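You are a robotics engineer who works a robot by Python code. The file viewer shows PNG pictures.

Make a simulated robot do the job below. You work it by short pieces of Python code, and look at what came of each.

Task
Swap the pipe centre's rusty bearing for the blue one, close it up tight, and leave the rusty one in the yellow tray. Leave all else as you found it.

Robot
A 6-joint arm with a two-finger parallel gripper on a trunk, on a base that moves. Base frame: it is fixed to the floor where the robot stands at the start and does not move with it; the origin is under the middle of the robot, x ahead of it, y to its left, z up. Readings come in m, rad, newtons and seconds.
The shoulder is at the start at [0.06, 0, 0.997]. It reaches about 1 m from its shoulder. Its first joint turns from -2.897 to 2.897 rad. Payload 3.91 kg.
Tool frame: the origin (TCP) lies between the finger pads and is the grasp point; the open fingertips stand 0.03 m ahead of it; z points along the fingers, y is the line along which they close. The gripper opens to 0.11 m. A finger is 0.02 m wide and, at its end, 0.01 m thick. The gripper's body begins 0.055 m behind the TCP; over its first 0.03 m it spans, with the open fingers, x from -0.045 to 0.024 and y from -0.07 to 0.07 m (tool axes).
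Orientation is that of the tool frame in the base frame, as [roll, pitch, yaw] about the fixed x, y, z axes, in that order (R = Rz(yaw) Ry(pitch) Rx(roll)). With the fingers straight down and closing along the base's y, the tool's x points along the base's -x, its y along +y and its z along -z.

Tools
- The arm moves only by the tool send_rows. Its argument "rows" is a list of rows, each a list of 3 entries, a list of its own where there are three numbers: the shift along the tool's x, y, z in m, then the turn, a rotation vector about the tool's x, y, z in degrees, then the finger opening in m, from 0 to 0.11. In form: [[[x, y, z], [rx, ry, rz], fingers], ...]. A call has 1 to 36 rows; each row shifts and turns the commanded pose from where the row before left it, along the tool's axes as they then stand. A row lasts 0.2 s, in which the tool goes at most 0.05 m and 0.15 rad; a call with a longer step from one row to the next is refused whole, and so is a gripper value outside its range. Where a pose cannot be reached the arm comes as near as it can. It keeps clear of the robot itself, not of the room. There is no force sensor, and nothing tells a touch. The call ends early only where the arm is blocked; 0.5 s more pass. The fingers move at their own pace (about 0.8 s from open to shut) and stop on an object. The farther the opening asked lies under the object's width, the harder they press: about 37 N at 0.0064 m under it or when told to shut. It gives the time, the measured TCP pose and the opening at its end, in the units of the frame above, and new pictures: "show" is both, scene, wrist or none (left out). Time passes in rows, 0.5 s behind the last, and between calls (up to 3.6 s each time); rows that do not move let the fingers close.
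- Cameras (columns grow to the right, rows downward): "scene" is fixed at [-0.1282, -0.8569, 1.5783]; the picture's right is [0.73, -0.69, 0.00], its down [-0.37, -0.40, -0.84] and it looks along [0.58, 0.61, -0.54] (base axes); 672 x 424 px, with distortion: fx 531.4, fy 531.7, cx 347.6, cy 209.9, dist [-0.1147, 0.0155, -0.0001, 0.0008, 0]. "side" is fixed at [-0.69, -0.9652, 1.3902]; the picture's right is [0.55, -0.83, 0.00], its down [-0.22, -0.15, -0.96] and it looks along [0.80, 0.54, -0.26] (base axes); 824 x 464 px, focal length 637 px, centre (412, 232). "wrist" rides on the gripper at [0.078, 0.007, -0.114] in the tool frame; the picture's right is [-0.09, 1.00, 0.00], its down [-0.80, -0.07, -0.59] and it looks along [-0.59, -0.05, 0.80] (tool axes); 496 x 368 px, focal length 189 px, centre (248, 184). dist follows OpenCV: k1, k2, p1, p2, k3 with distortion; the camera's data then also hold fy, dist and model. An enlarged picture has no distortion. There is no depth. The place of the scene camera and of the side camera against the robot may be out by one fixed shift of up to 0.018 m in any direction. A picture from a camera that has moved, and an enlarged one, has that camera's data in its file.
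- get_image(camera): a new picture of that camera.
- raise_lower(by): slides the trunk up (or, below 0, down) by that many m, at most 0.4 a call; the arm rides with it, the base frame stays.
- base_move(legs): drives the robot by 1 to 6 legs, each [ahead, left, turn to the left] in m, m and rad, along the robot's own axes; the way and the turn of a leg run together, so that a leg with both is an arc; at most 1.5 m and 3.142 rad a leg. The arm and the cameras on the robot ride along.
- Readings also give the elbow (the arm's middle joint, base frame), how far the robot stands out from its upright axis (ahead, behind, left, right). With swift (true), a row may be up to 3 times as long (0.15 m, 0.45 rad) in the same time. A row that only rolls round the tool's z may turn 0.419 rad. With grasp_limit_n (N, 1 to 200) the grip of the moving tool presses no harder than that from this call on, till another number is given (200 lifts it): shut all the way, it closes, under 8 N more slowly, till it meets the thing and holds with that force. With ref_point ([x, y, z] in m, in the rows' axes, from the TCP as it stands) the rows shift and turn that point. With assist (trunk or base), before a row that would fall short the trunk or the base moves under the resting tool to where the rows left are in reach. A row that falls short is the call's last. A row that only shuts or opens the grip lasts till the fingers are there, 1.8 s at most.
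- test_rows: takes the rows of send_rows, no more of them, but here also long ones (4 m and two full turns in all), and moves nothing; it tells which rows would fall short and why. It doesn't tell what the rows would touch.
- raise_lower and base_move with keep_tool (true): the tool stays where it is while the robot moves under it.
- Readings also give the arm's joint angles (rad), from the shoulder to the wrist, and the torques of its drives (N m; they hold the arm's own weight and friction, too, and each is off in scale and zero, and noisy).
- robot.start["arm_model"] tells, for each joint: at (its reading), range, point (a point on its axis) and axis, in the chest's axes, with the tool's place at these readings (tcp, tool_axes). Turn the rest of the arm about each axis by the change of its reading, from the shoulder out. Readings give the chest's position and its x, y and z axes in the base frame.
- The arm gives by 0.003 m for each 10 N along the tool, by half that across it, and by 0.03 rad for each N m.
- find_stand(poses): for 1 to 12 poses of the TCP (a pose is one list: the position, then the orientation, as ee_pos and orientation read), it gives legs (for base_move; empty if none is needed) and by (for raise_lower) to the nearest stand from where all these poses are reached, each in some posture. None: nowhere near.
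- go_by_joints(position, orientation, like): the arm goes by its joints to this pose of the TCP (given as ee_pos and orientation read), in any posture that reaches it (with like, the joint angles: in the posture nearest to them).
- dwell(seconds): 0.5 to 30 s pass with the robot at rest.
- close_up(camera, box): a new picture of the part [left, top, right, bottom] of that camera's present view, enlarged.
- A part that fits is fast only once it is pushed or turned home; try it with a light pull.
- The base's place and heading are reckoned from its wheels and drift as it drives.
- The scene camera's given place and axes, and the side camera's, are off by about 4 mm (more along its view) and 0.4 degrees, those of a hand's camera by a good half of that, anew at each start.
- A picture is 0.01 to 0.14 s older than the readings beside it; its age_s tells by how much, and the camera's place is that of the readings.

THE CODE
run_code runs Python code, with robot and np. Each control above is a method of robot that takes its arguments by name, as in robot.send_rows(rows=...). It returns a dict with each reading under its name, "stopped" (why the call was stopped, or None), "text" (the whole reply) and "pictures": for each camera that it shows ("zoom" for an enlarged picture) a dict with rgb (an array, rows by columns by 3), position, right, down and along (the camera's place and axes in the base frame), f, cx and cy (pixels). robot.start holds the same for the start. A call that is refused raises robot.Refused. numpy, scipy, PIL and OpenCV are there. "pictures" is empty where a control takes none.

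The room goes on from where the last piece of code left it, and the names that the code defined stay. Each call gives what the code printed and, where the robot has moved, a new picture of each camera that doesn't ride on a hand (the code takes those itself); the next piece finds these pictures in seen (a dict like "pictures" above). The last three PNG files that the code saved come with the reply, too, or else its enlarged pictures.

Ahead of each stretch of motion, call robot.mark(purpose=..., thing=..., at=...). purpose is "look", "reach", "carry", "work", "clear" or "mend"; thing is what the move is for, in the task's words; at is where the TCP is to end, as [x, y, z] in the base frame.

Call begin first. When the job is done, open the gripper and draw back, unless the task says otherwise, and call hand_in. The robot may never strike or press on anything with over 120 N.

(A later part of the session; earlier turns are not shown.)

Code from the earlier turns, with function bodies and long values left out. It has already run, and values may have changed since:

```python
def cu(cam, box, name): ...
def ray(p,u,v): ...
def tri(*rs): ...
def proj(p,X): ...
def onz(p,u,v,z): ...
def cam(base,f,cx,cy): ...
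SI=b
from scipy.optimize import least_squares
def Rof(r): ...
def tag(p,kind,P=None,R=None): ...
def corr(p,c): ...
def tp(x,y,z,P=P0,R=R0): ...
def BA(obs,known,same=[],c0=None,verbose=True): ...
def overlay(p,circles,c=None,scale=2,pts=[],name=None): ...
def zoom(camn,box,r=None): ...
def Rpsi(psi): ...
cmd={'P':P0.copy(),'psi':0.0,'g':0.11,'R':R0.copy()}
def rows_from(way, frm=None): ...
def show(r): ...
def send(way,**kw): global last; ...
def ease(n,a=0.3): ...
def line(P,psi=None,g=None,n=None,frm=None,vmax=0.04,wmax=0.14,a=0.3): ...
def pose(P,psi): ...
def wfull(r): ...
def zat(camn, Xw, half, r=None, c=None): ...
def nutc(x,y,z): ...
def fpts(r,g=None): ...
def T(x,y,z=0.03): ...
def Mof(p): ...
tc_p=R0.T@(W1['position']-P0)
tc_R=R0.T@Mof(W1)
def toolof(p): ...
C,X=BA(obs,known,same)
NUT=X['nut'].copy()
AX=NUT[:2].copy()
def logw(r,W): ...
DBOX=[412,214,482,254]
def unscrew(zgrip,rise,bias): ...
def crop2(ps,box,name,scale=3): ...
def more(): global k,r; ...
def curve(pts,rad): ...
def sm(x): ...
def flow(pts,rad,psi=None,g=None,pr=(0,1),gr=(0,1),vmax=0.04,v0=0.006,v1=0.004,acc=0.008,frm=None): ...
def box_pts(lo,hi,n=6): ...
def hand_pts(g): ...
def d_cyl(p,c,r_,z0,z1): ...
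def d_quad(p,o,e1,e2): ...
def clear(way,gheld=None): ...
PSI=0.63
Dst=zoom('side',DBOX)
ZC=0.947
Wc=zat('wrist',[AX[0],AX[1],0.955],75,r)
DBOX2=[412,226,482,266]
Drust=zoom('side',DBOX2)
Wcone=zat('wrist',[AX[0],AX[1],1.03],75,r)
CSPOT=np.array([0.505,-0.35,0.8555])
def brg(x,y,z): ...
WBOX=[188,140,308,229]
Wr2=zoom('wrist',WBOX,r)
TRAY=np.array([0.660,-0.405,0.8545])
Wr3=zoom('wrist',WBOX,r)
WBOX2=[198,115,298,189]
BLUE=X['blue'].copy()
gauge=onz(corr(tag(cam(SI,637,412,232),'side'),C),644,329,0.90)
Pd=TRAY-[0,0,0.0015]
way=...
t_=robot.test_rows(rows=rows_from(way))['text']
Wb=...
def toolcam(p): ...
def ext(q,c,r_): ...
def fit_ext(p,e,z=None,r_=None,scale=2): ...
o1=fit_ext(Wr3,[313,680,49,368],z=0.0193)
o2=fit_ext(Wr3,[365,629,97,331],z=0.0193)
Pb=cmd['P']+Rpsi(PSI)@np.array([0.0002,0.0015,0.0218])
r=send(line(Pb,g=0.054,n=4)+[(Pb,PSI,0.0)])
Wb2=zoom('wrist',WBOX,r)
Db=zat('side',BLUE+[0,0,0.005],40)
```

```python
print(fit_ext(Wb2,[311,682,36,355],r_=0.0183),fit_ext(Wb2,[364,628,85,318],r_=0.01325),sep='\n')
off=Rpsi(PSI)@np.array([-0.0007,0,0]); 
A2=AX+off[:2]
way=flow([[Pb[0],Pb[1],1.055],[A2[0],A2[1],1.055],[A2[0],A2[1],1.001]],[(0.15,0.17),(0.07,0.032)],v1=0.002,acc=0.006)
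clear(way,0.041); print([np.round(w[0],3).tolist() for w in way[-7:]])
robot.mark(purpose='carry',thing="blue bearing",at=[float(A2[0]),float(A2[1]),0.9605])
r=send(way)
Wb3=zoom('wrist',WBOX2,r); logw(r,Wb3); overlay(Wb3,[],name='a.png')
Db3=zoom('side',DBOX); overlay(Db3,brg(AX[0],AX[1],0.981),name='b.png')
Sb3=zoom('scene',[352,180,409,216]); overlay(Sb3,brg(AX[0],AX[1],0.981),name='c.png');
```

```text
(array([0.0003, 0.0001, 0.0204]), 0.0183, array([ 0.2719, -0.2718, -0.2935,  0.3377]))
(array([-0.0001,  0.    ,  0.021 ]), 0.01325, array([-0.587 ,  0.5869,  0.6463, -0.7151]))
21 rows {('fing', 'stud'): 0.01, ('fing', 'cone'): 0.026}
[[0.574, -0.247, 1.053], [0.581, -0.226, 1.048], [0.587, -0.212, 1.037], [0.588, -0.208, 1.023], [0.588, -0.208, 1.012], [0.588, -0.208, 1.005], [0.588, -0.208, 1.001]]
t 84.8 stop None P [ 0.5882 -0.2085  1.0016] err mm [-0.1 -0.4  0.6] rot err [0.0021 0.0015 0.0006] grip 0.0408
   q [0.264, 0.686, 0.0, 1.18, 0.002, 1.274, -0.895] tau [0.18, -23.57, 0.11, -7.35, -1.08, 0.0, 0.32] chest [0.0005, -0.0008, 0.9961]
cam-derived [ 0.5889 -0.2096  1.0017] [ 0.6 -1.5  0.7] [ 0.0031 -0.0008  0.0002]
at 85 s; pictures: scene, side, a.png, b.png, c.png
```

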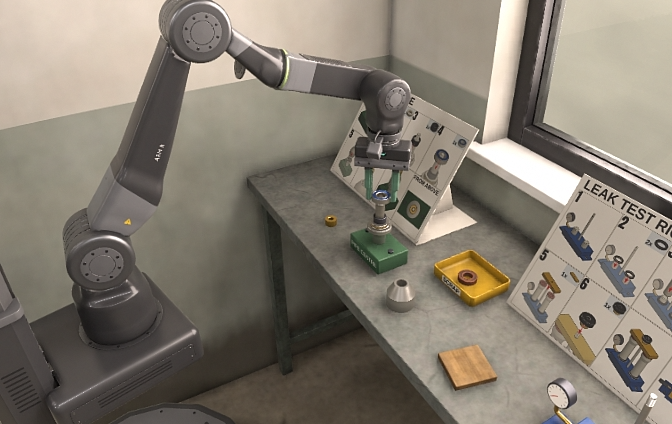

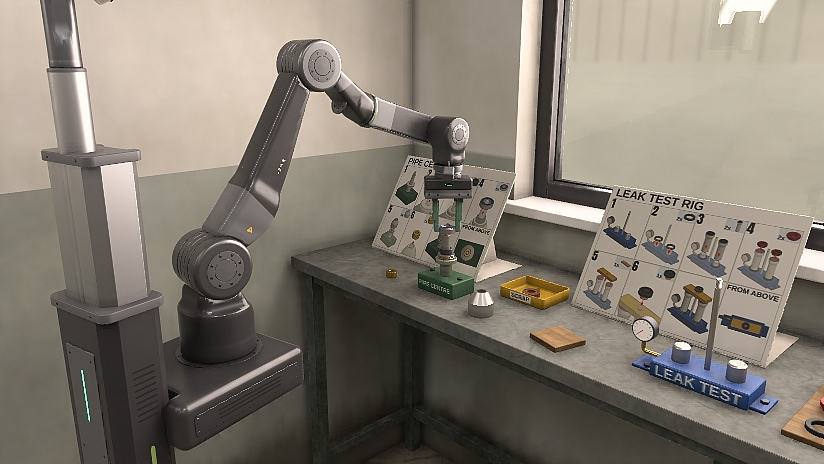

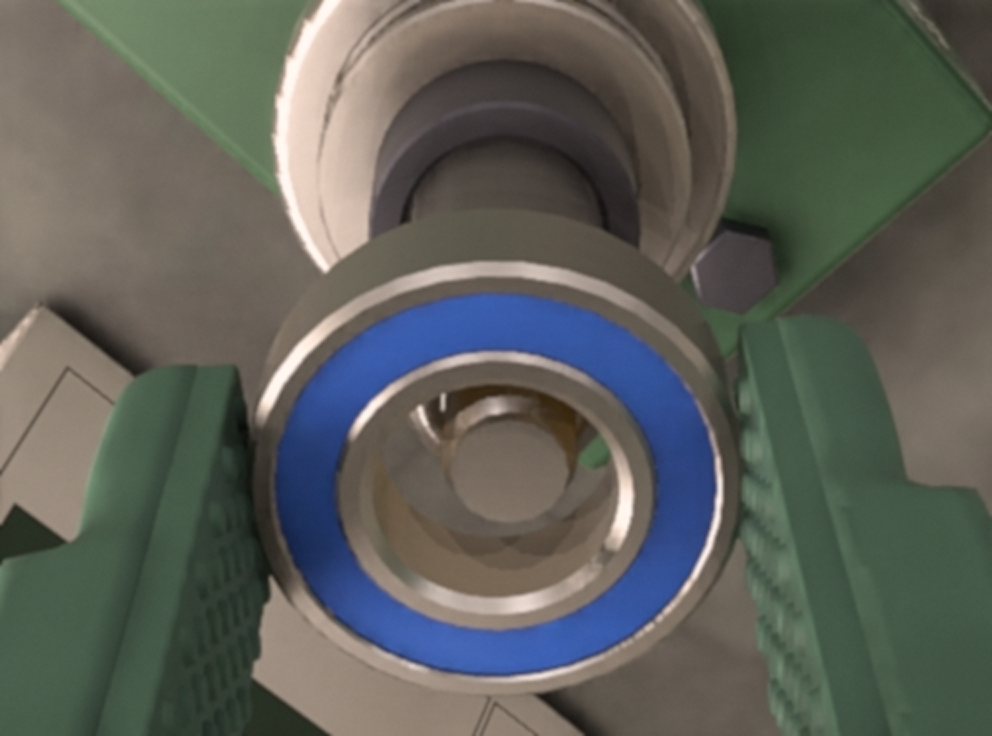

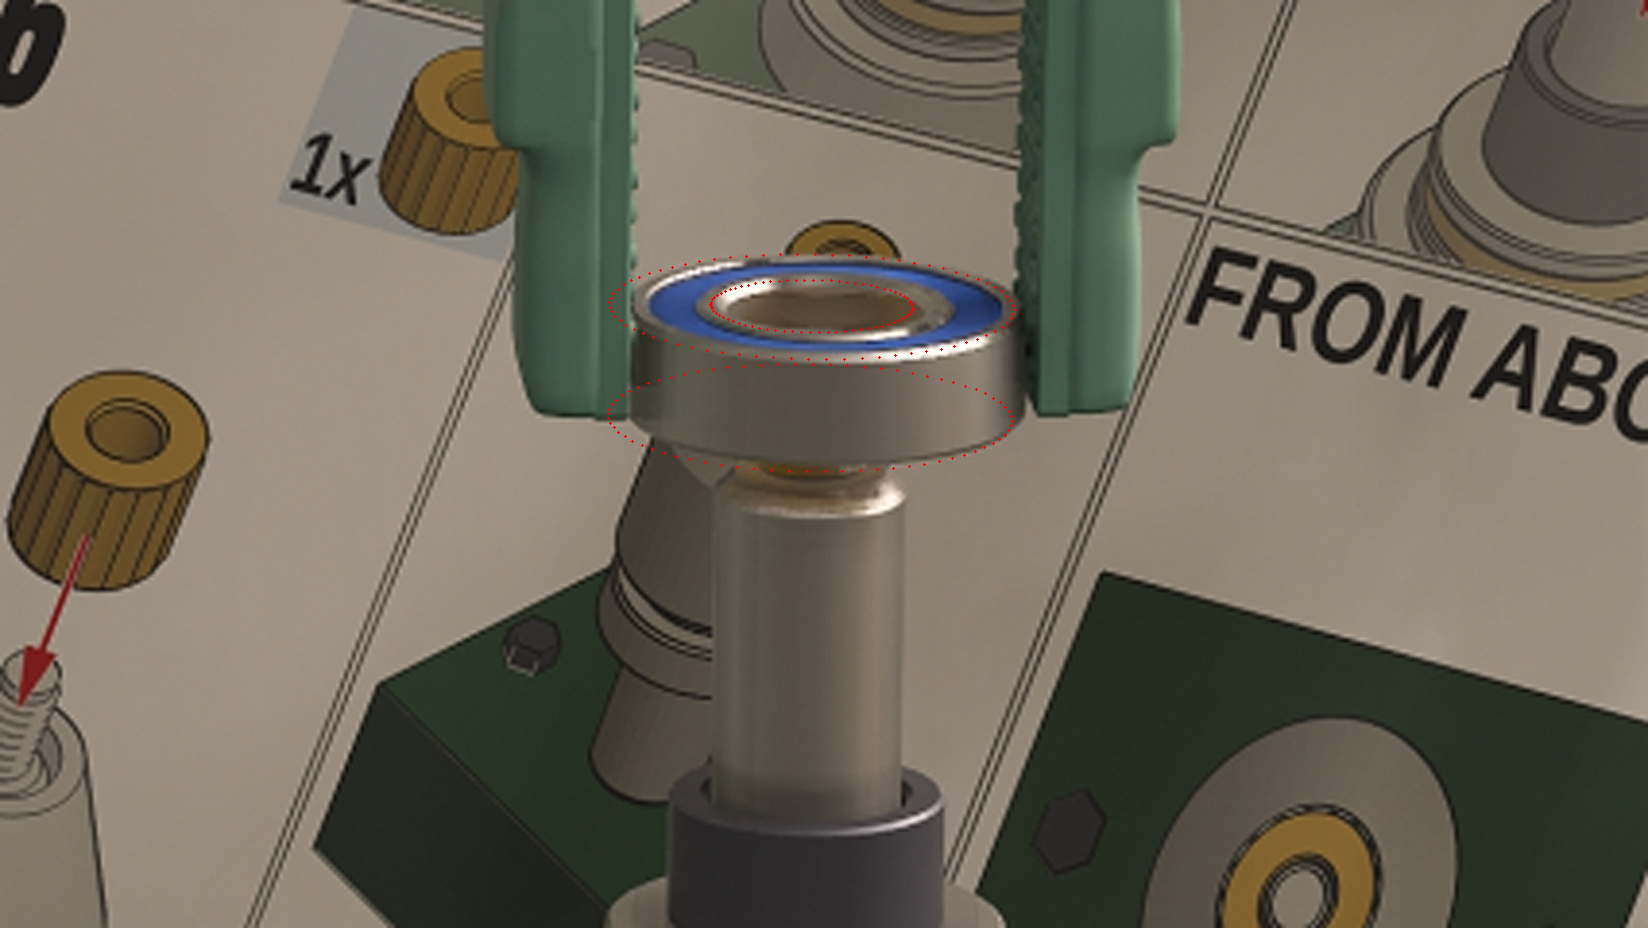

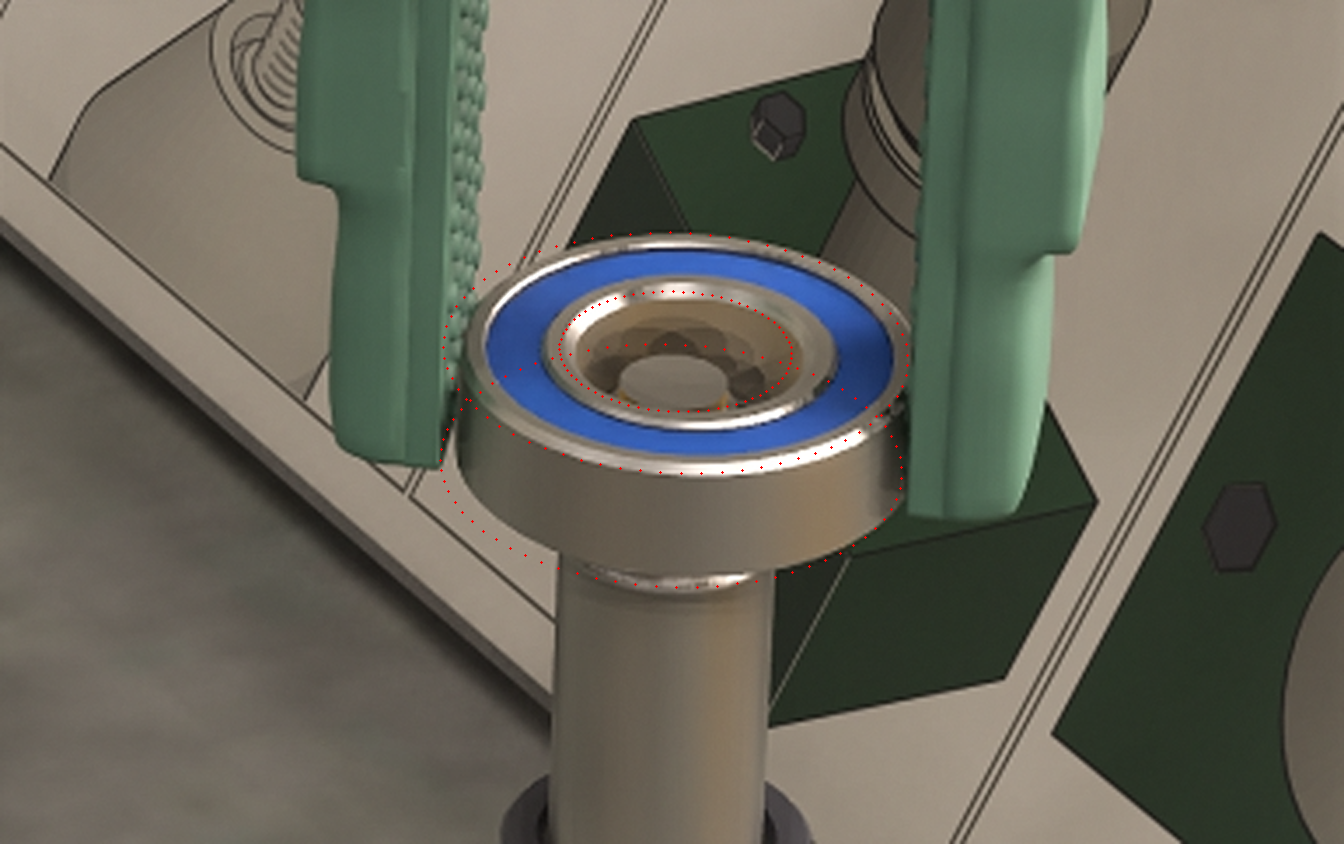

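```python
sb=fit_ext(Wb3,[338,655,350,630],z=0.0206); ss=fit_ext(Wb3,[451,569,418,521],z=0.0206+0.0037)
print(sb,ss,ss[0]-sb[0],sep='\n')
```

```text
(array([0.0002, 0.0001, 0.0206]), np.float64(0.013221212005461759), array([-0.7247,  0.7245,  0.7976, -0.8826]))
(array([0.0005, 0.0013, 0.0243]), np.float64(0.004970152796196544), array([-0.0103,  0.0103,  0.0115, -0.012 ]))
[0.0003 0.0012 0.0037]
at 85 s; pictures: none, as the robot has not moved
```

```python
P1=cmd['P']+Rpsi(PSI)@np.array([0.0003,0.0012,0.002])
A3=P1[:2].copy()
w=[(P1,PSI,0.0)]; w+=flow([[A3[0],A3[1],0.9575]],[],vmax=0.007,v0=0.002,acc=0.001,v1=0.0015,frm=w[-1])
r=send(w)
Wb4=zoom('wrist',WBOX,r); logw(r,Wb4); overlay(Wb4,[],name='a.png')
Db4=zoom('side',DBOX2); overlay(Db4,brg(AX[0],AX[1],0.9405),name='b.png')
crop2([Drust,Db4],[270,150,550,400],'c.png')
```

```text
t 87.4 stop None P [ 0.5879 -0.2082  0.9604] err mm [ 0.6 -0.9  2.9] rot err [0.0021 0.0015 0.0006] grip 0.0408
   q [0.262, 0.73, 0.0, 1.234, 0.003, 1.178, -0.895] tau [-0.11, -19.28, -0.02, -5.8, -0.31, -0.35, 0.17] chest [0.0003, -0.0008, 0.997]
cam-derived [ 0.5882 -0.2069  0.9593] [0.8 0.4 1.8] [ 0.0029 -0.0015  0.0022]
at 87 s; pictures: scene, side, a.png, b.png, c.png
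```

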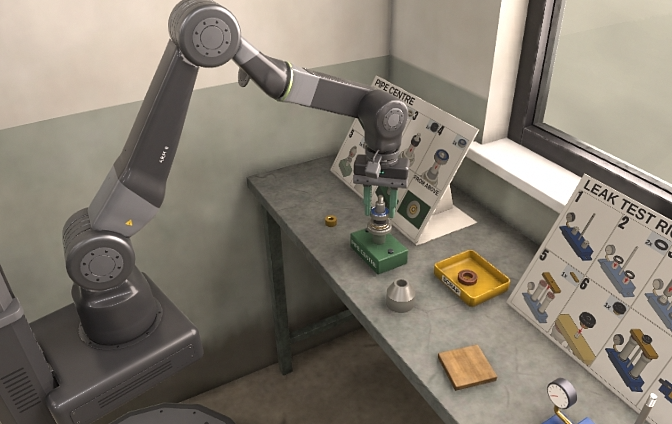

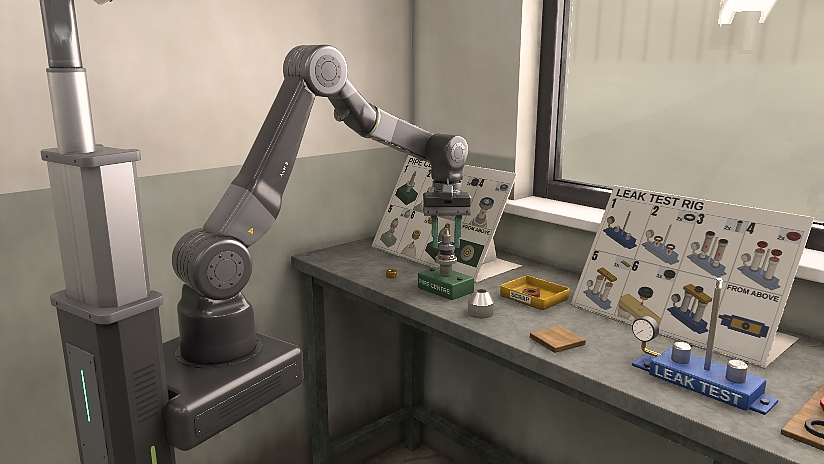

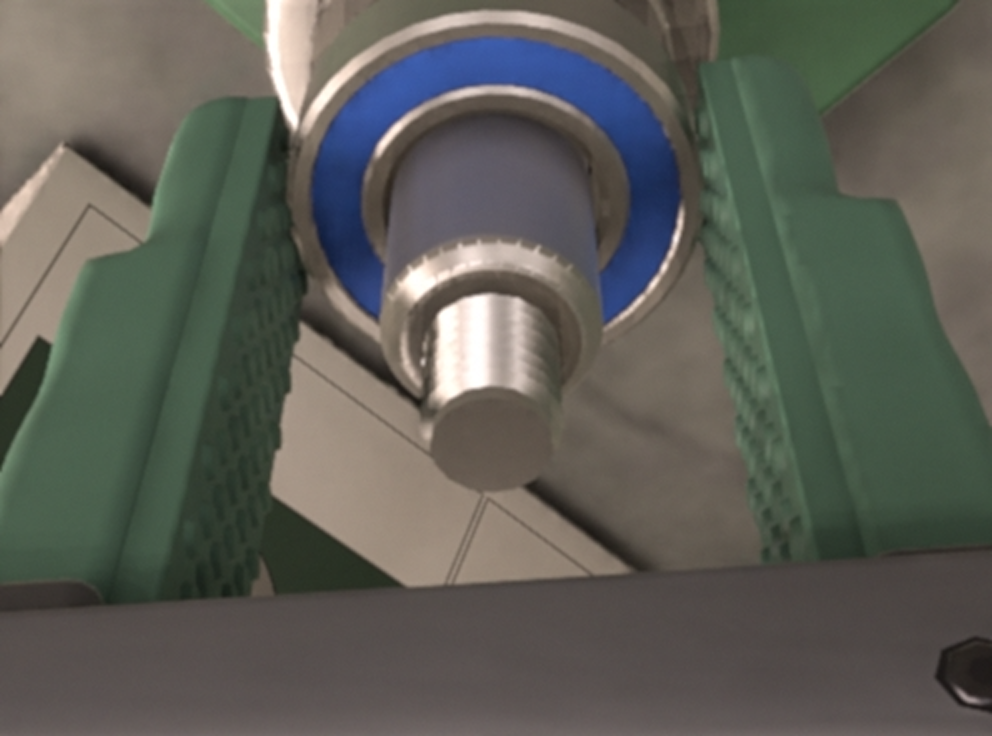

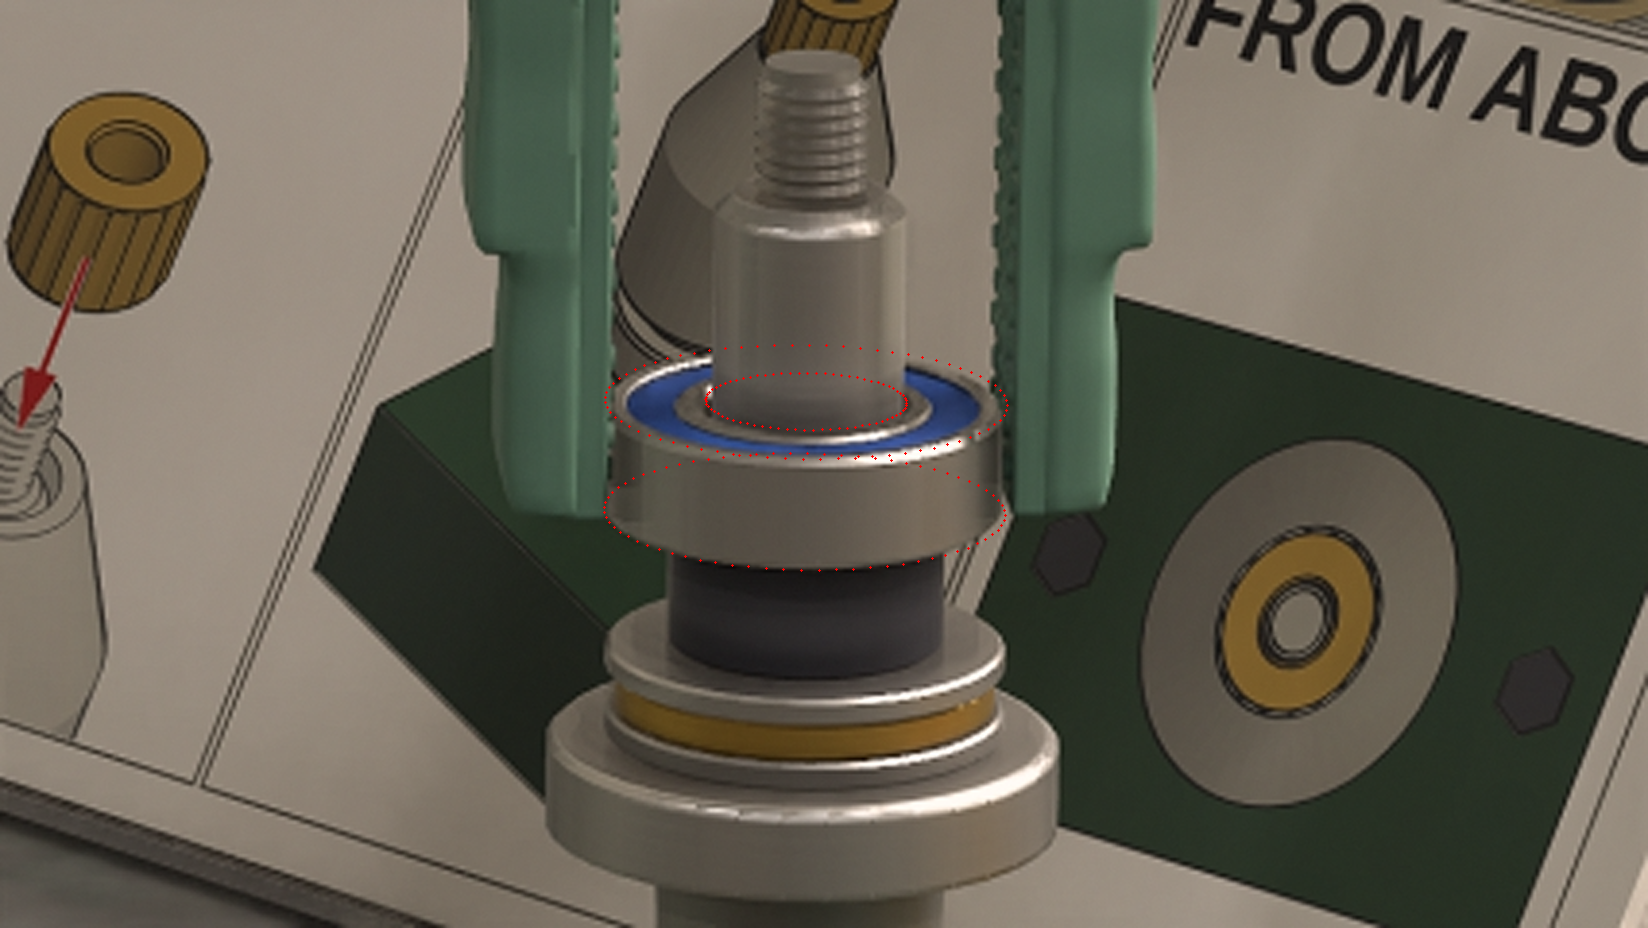

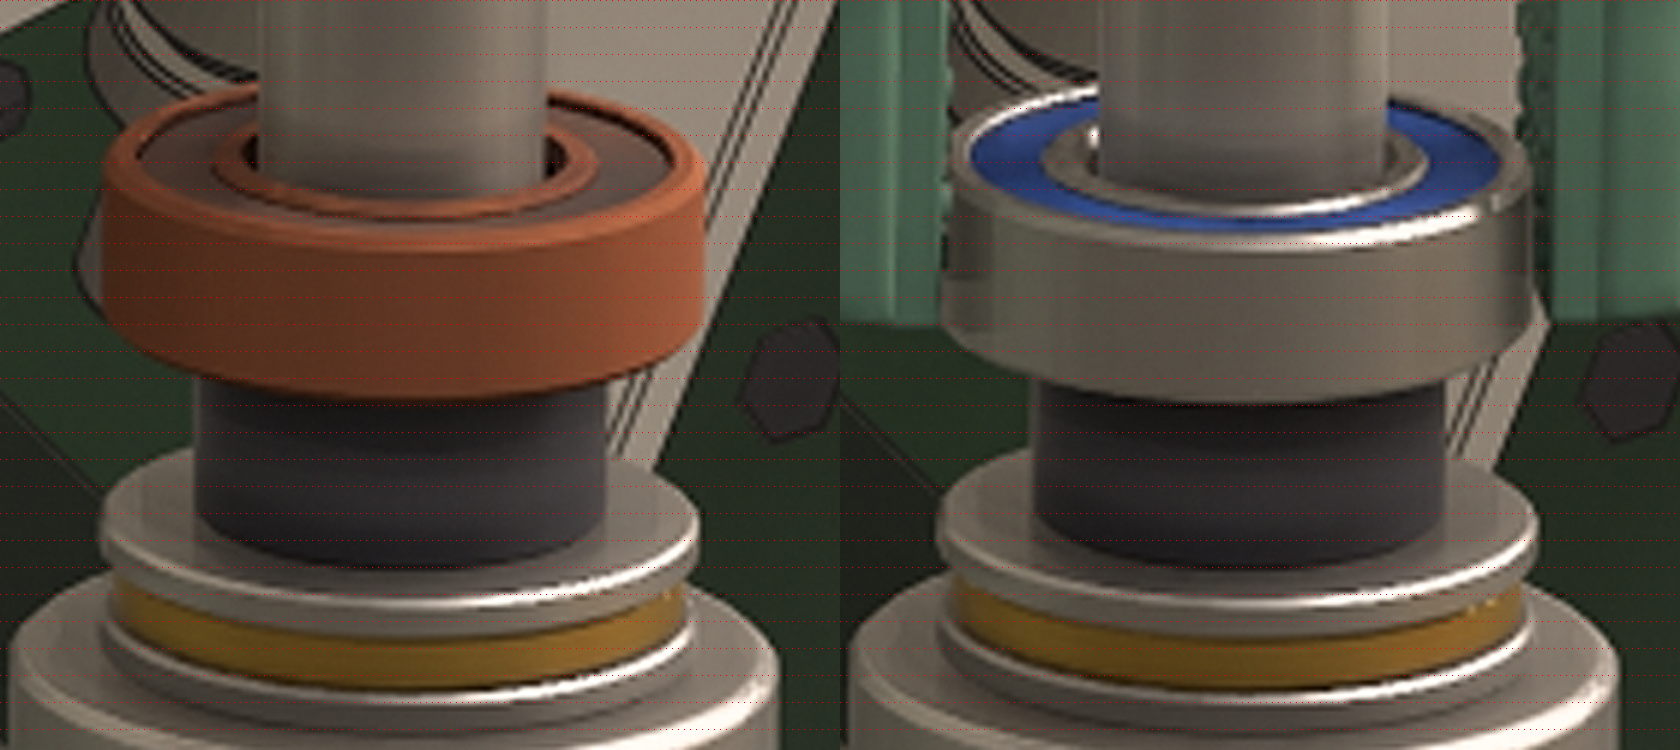

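```python
robot.mark(purpose='clear',thing="blue bearing",at=[float(A3[0]),float(A3[1]),1.02])
Pu=np.array([A3[0],A3[1],0.960])
r=send([(Pu,PSI,0.0),(Pu,PSI,0.056)])
way=flow([[A3[0],A3[1],1.04],[CSPOT[0],CSPOT[1],1.04],CSPOT],[(0.04,0.04),(0.10,0.12)],g=0.076,gr=(0.1,0.5),v1=0.002)
clear(way)
robot.mark(purpose='reach',thing="pipe centre's cone",at=[float(v) for v in CSPOT])
r=send(way)
WBOX3=[173,110,323,221]
Wc2=zoom('wrist',WBOX3,r); logw(r,Wc2); overlay(Wc2,[],name='a.png')
Db5=zoom('side',DBOX2); crop2([Drust,Db5],[270,150,550,400],'c.png')
print(Wc['f'],Wc['cx'],Wc['cy'],Wc2['f'],Wc2['cx'],Wc2['cy'],Wcone['cx'],Wcone['cy'])
```

```text
t 88.3 stop None P [ 0.5868 -0.2083  0.9598] err mm [-0.5 -1.  -0.2] rot err [0.0037 0.0027 0.0006] grip 0.0557
   q [0.262, 0.728, 0.0, 1.239, 0.003, 1.175, -0.895] tau [1.02, -24.22, 0.18, -7.22, -0.97, -0.06, 0.16] chest [0.0008, -0.0009, 0.9968]
15 rows {('body', 'stud'): 0.046, ('body', 'conespot'): 0.037, ('fing', 'stud'): 0.016, ('fing', 'cone'): -0.002, ('fing', 'conespot'): 0.009}
t 91.7 stop None P [ 0.5059 -0.3501  0.8556] err mm [ 0.9 -0.1  0.1] rot err [0.0013 0.0009 0.0026] grip 0.0756
   q [0.552, 0.873, 0.0, 1.318, -0.002, 0.951, -1.183] tau [0.15, -25.45, 0.32, -6.04, -0.93, -0.09, 0.3] chest [0.0027, -0.0002, 0.9981]
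cam-derived [ 0.5057 -0.3498  0.8557] [0.7 0.2 0.2] [ 0.0009 -0.0018  0.0008]
626.4 241.4 172.4 626.4 248.0 245.2 241.4 198.9
at 92 s; pictures: scene, side, a.png, c.png
```

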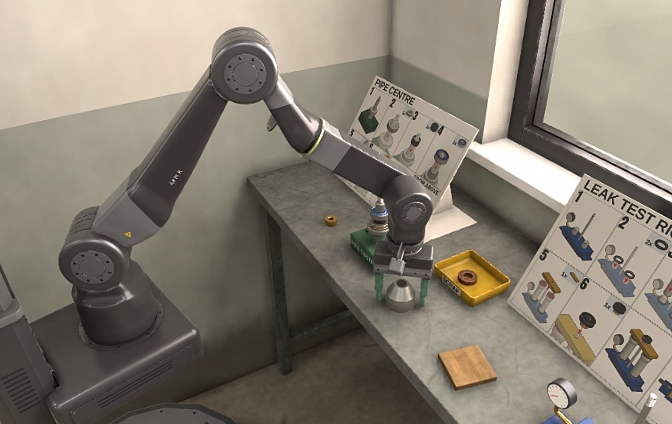

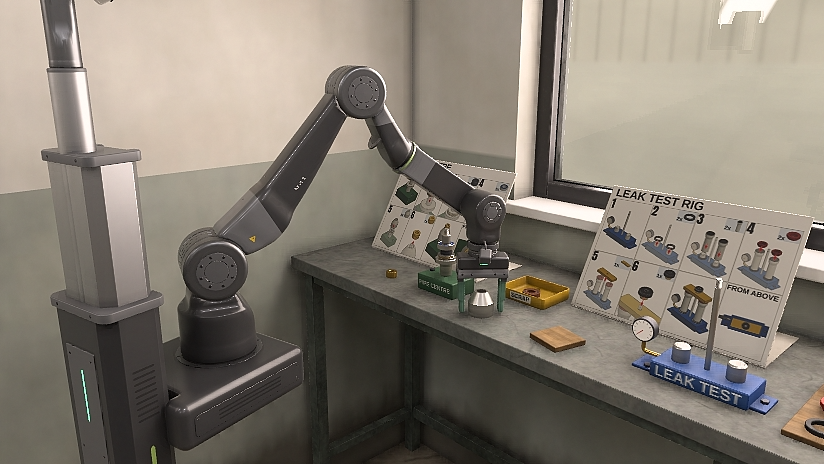

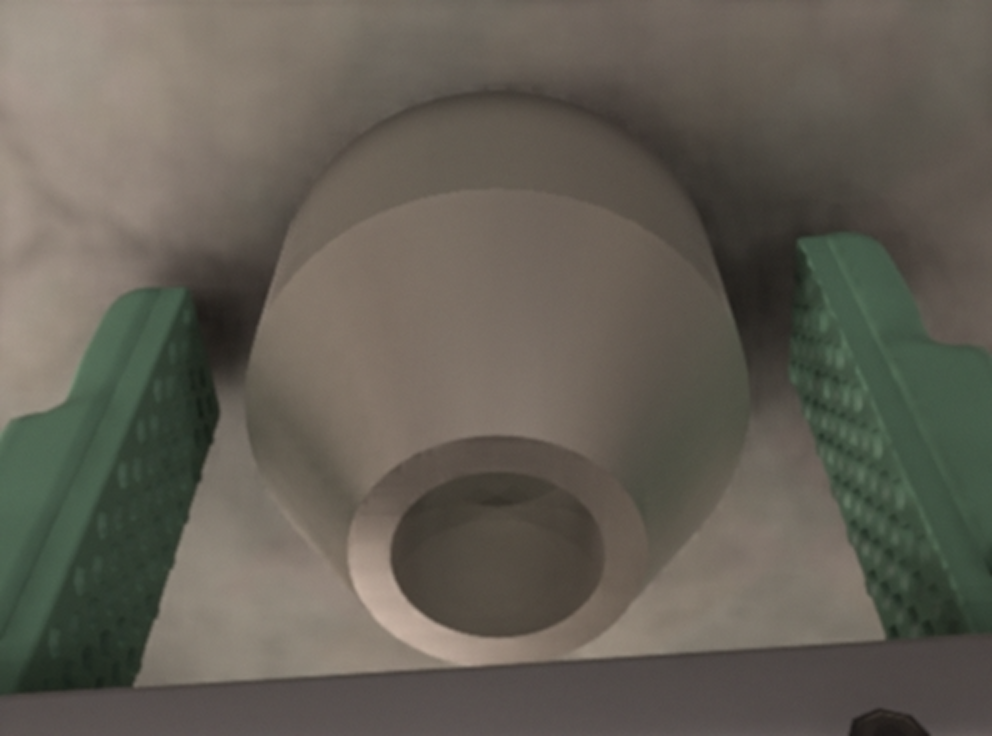

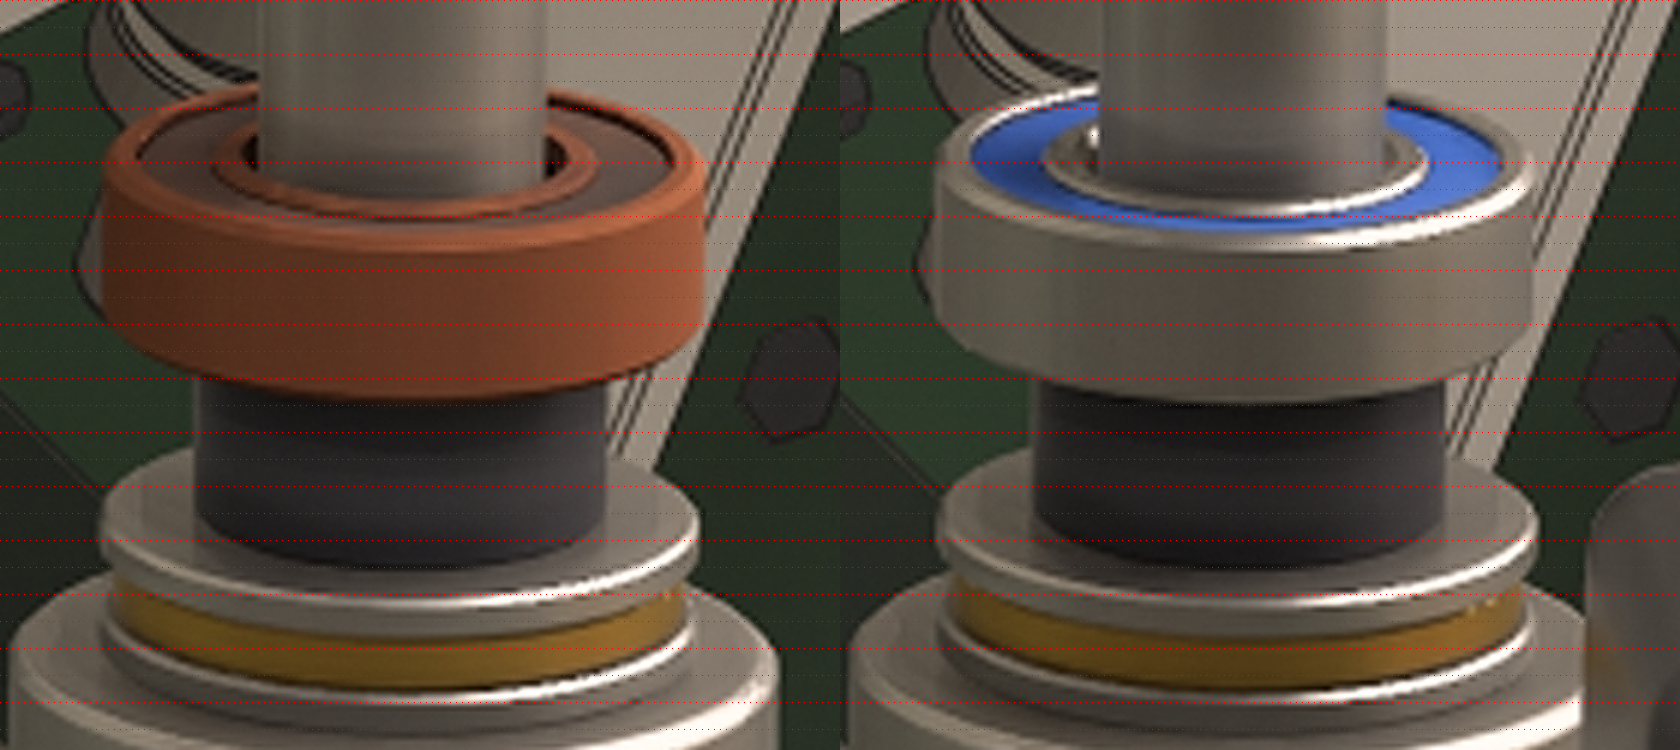

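```python
r=send([(cmd['P'].copy(),PSI,0.0)])
A4=np.array([0.5875,-0.2077])
way=flow([[CSPOT[0],CSPOT[1],1.05],[A4[0],A4[1],1.05],[A4[0],A4[1],0.983]],[(0.13,0.085),(0.05,0.028)],v1=0.002,acc=0.006)
clear(way,0.058); print([np.round(w[0],3).tolist() for w in way[-12:]])
if 0.055<r['grip_width']<0.06:
    robot.mark(purpose='carry',thing="pipe centre's cone",at=[float(A4[0]),float(A4[1]),ZC])
    r=send(way)
    Wc3=zoom('wrist',WBOX3,r); logw(r,Wc3); overlay(Wc3,[],name='a.png')
    def conec(x,y,zb): return [(x,y,zb,0.029),(x,y,zb+0.0295,0.029),(x,y,zb+0.0535,0.015)]
    Dc3=zoom('side',[412,215,482,255]); overlay(Dc3,conec(AX[0],AX[1],0.9475),name='b.png')
    Sc3=zoom('scene',[352,186,409,222]); overlay(Sc3,conec(AX[0],AX[1],0.9475),name='c.png');
```

```text
t 92.9 stop None P [ 0.5061 -0.35    0.8561] err mm [1.1 0.  0.6] rot err [0.0021 0.0015 0.0026] grip 0.0572
   q [0.55, 0.873, 0.0, 1.314, 0.0, 0.955, -1.183] tau [0.51, -24.94, 0.25, -7.01, -0.66, 0.15, 0.16] chest [0.0026, 0.0, 0.9981]
17 rows {('body', 'conespot'): 0.045, ('fing', 'stud'): 0.017, ('fing', 'cone'): 0.008, ('fing', 'conespot'): 0.0}
[[0.509, -0.343, 0.986], [0.517, -0.33, 1.02], [0.531, -0.306, 1.044], [0.547, -0.277, 1.05], [0.562, -0.251, 1.05], [0.575, -0.229, 1.048], [0.585, -0.212, 1.037], [0.588, -0.208, 1.02], [0.588, -0.208, 1.005], [0.588, -0.208, 0.994], [0.588, -0.208, 0.987], [0.588, -0.208, 0.983]]
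t 96.8 stop None P [ 0.5875 -0.2077  0.9843] err mm [0.  0.  1.3] rot err [0.0009 0.0031 0.0036] grip 0.0572
   q [0.262, 0.703, 0.0, 1.208, 0.002, 1.234, -0.894] tau [0.49, -26.04, 0.72, -9.18, -1.21, -0.1, 0.13] chest [0.0022, -0.0012, 0.9954]
cam-derived [ 0.5886 -0.2082  0.9839] [ 1.1 -0.5  0.9] [0.0032 0.0014 0.0008]
at 97 s; pictures: scene, side, a.png, b.png, c.png
```

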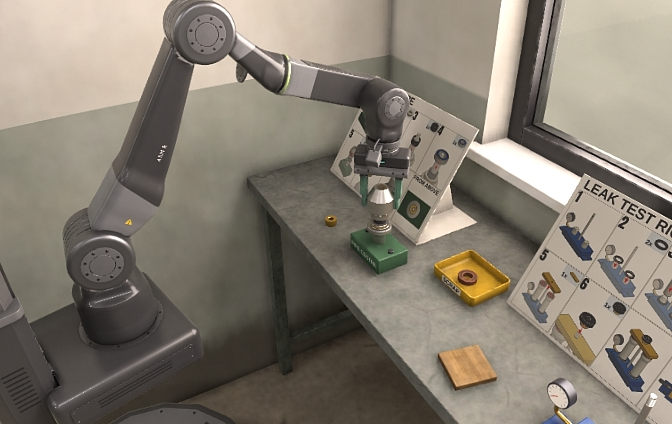

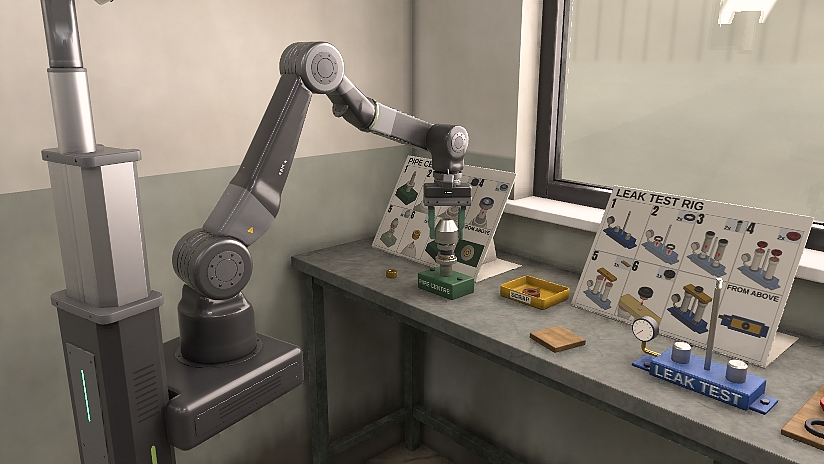

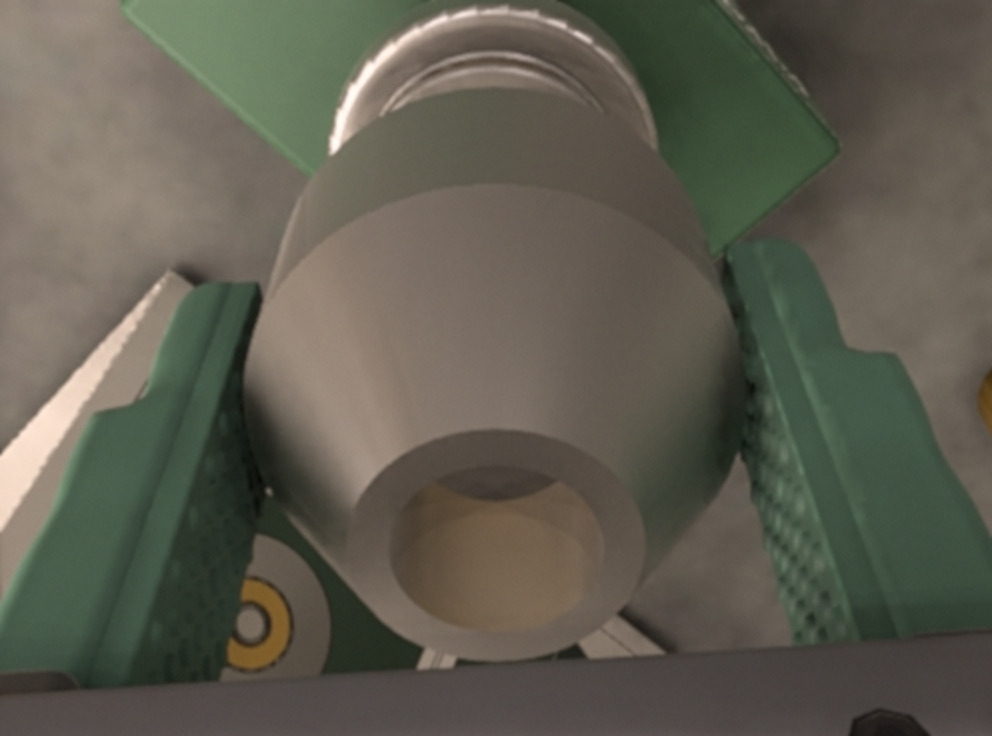

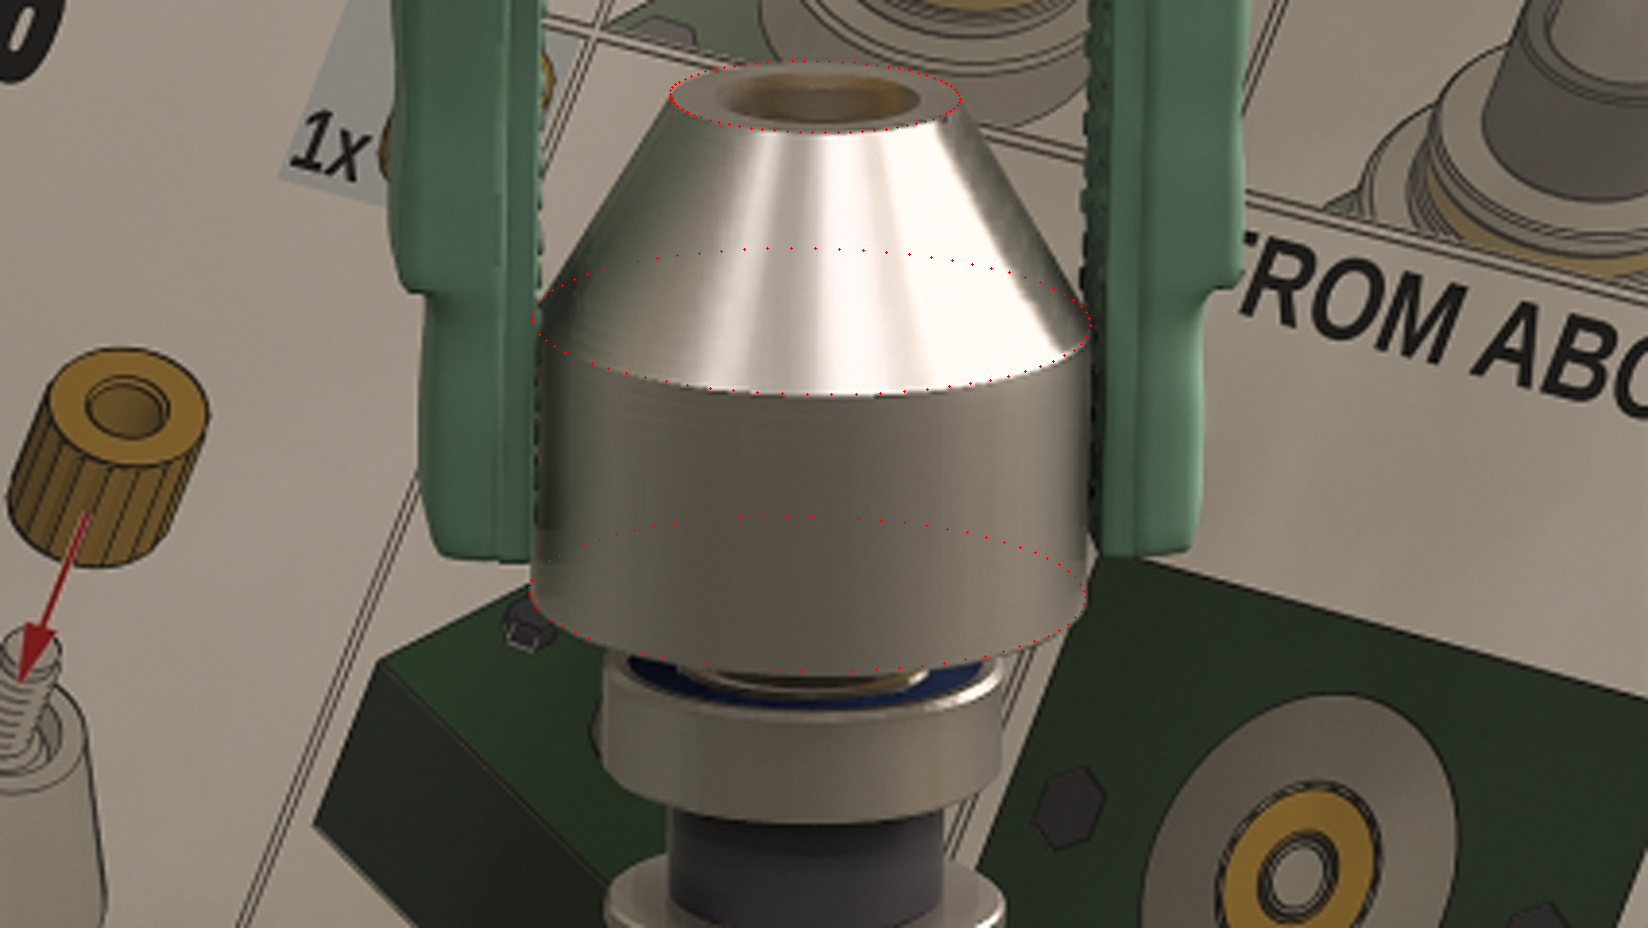

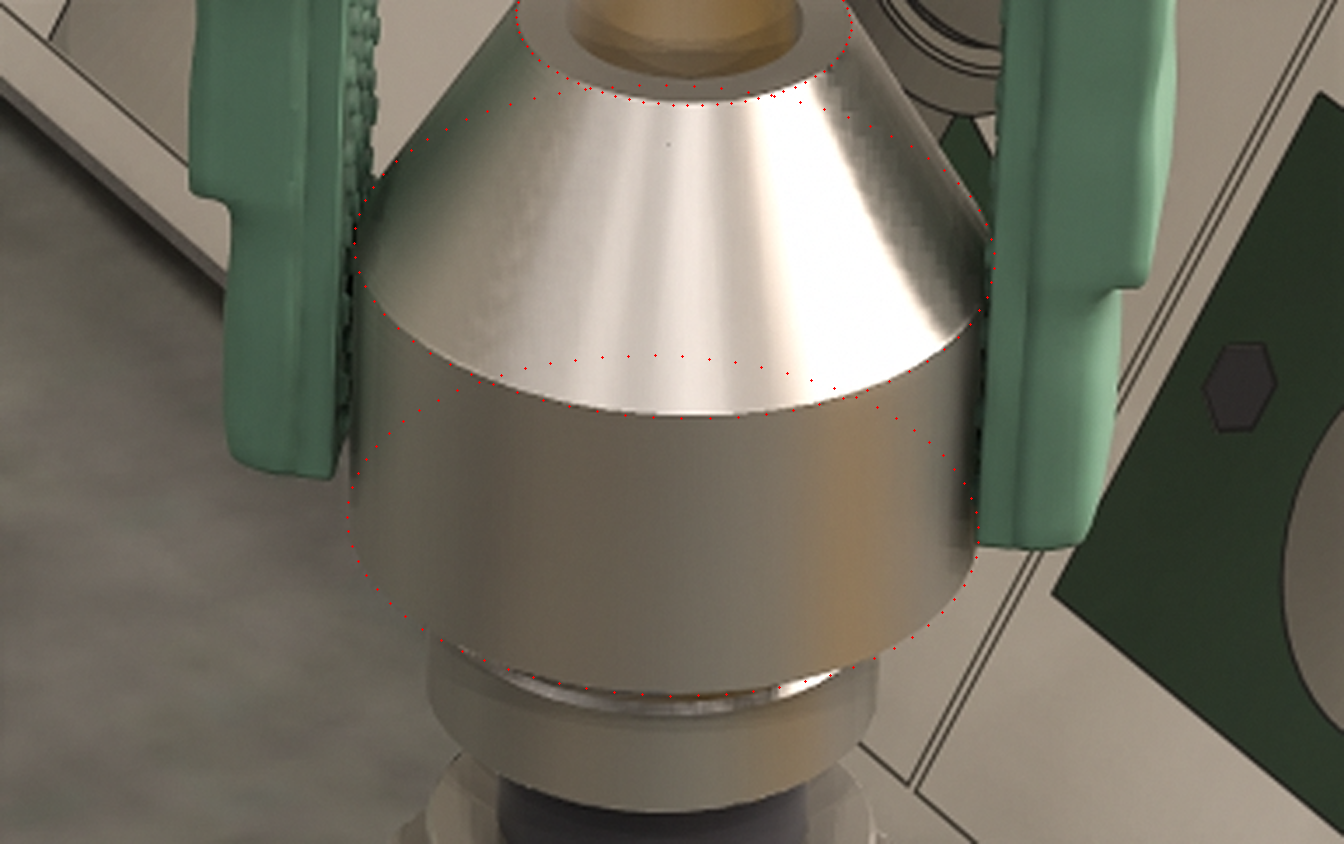

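```python
r=send(flow([[A4[0],A4[1],0.9445]],[],vmax=0.007,v0=0.002,acc=0.001,v1=0.0015))
Wc4=zoom('wrist',WBOX3,r); logw(r,Wc4); overlay(Wc4,[],name='a.png')
Dc4=zoom('side',DBOX); overlay(Dc4,nutc(*NUT),name='b.png')
crop2([Dst,Dc4],[250,140,560,420],'c.png',scale=2)
```

```text
t 99.2 stop None P [ 0.5874 -0.2097  0.9466] err mm [-0.1 -2.   2.1] rot err [0.0005 0.0004 0.0036] grip 0.0572
   q [0.262, 0.745, 0.0, 1.248, 0.0, 1.148, -0.894] tau [-0.96, -23.03, 0.09, -6.32, -0.69, 0.34, 0.24] chest [0.0019, -0.0012, 0.9955]
cam-derived [ 0.5882 -0.2091  0.9463] [ 0.7 -1.4  1.8] [ 0.0013 -0.0002  0.0021]
at 99 s; pictures: scene, side, a.png, b.png, c.png
```

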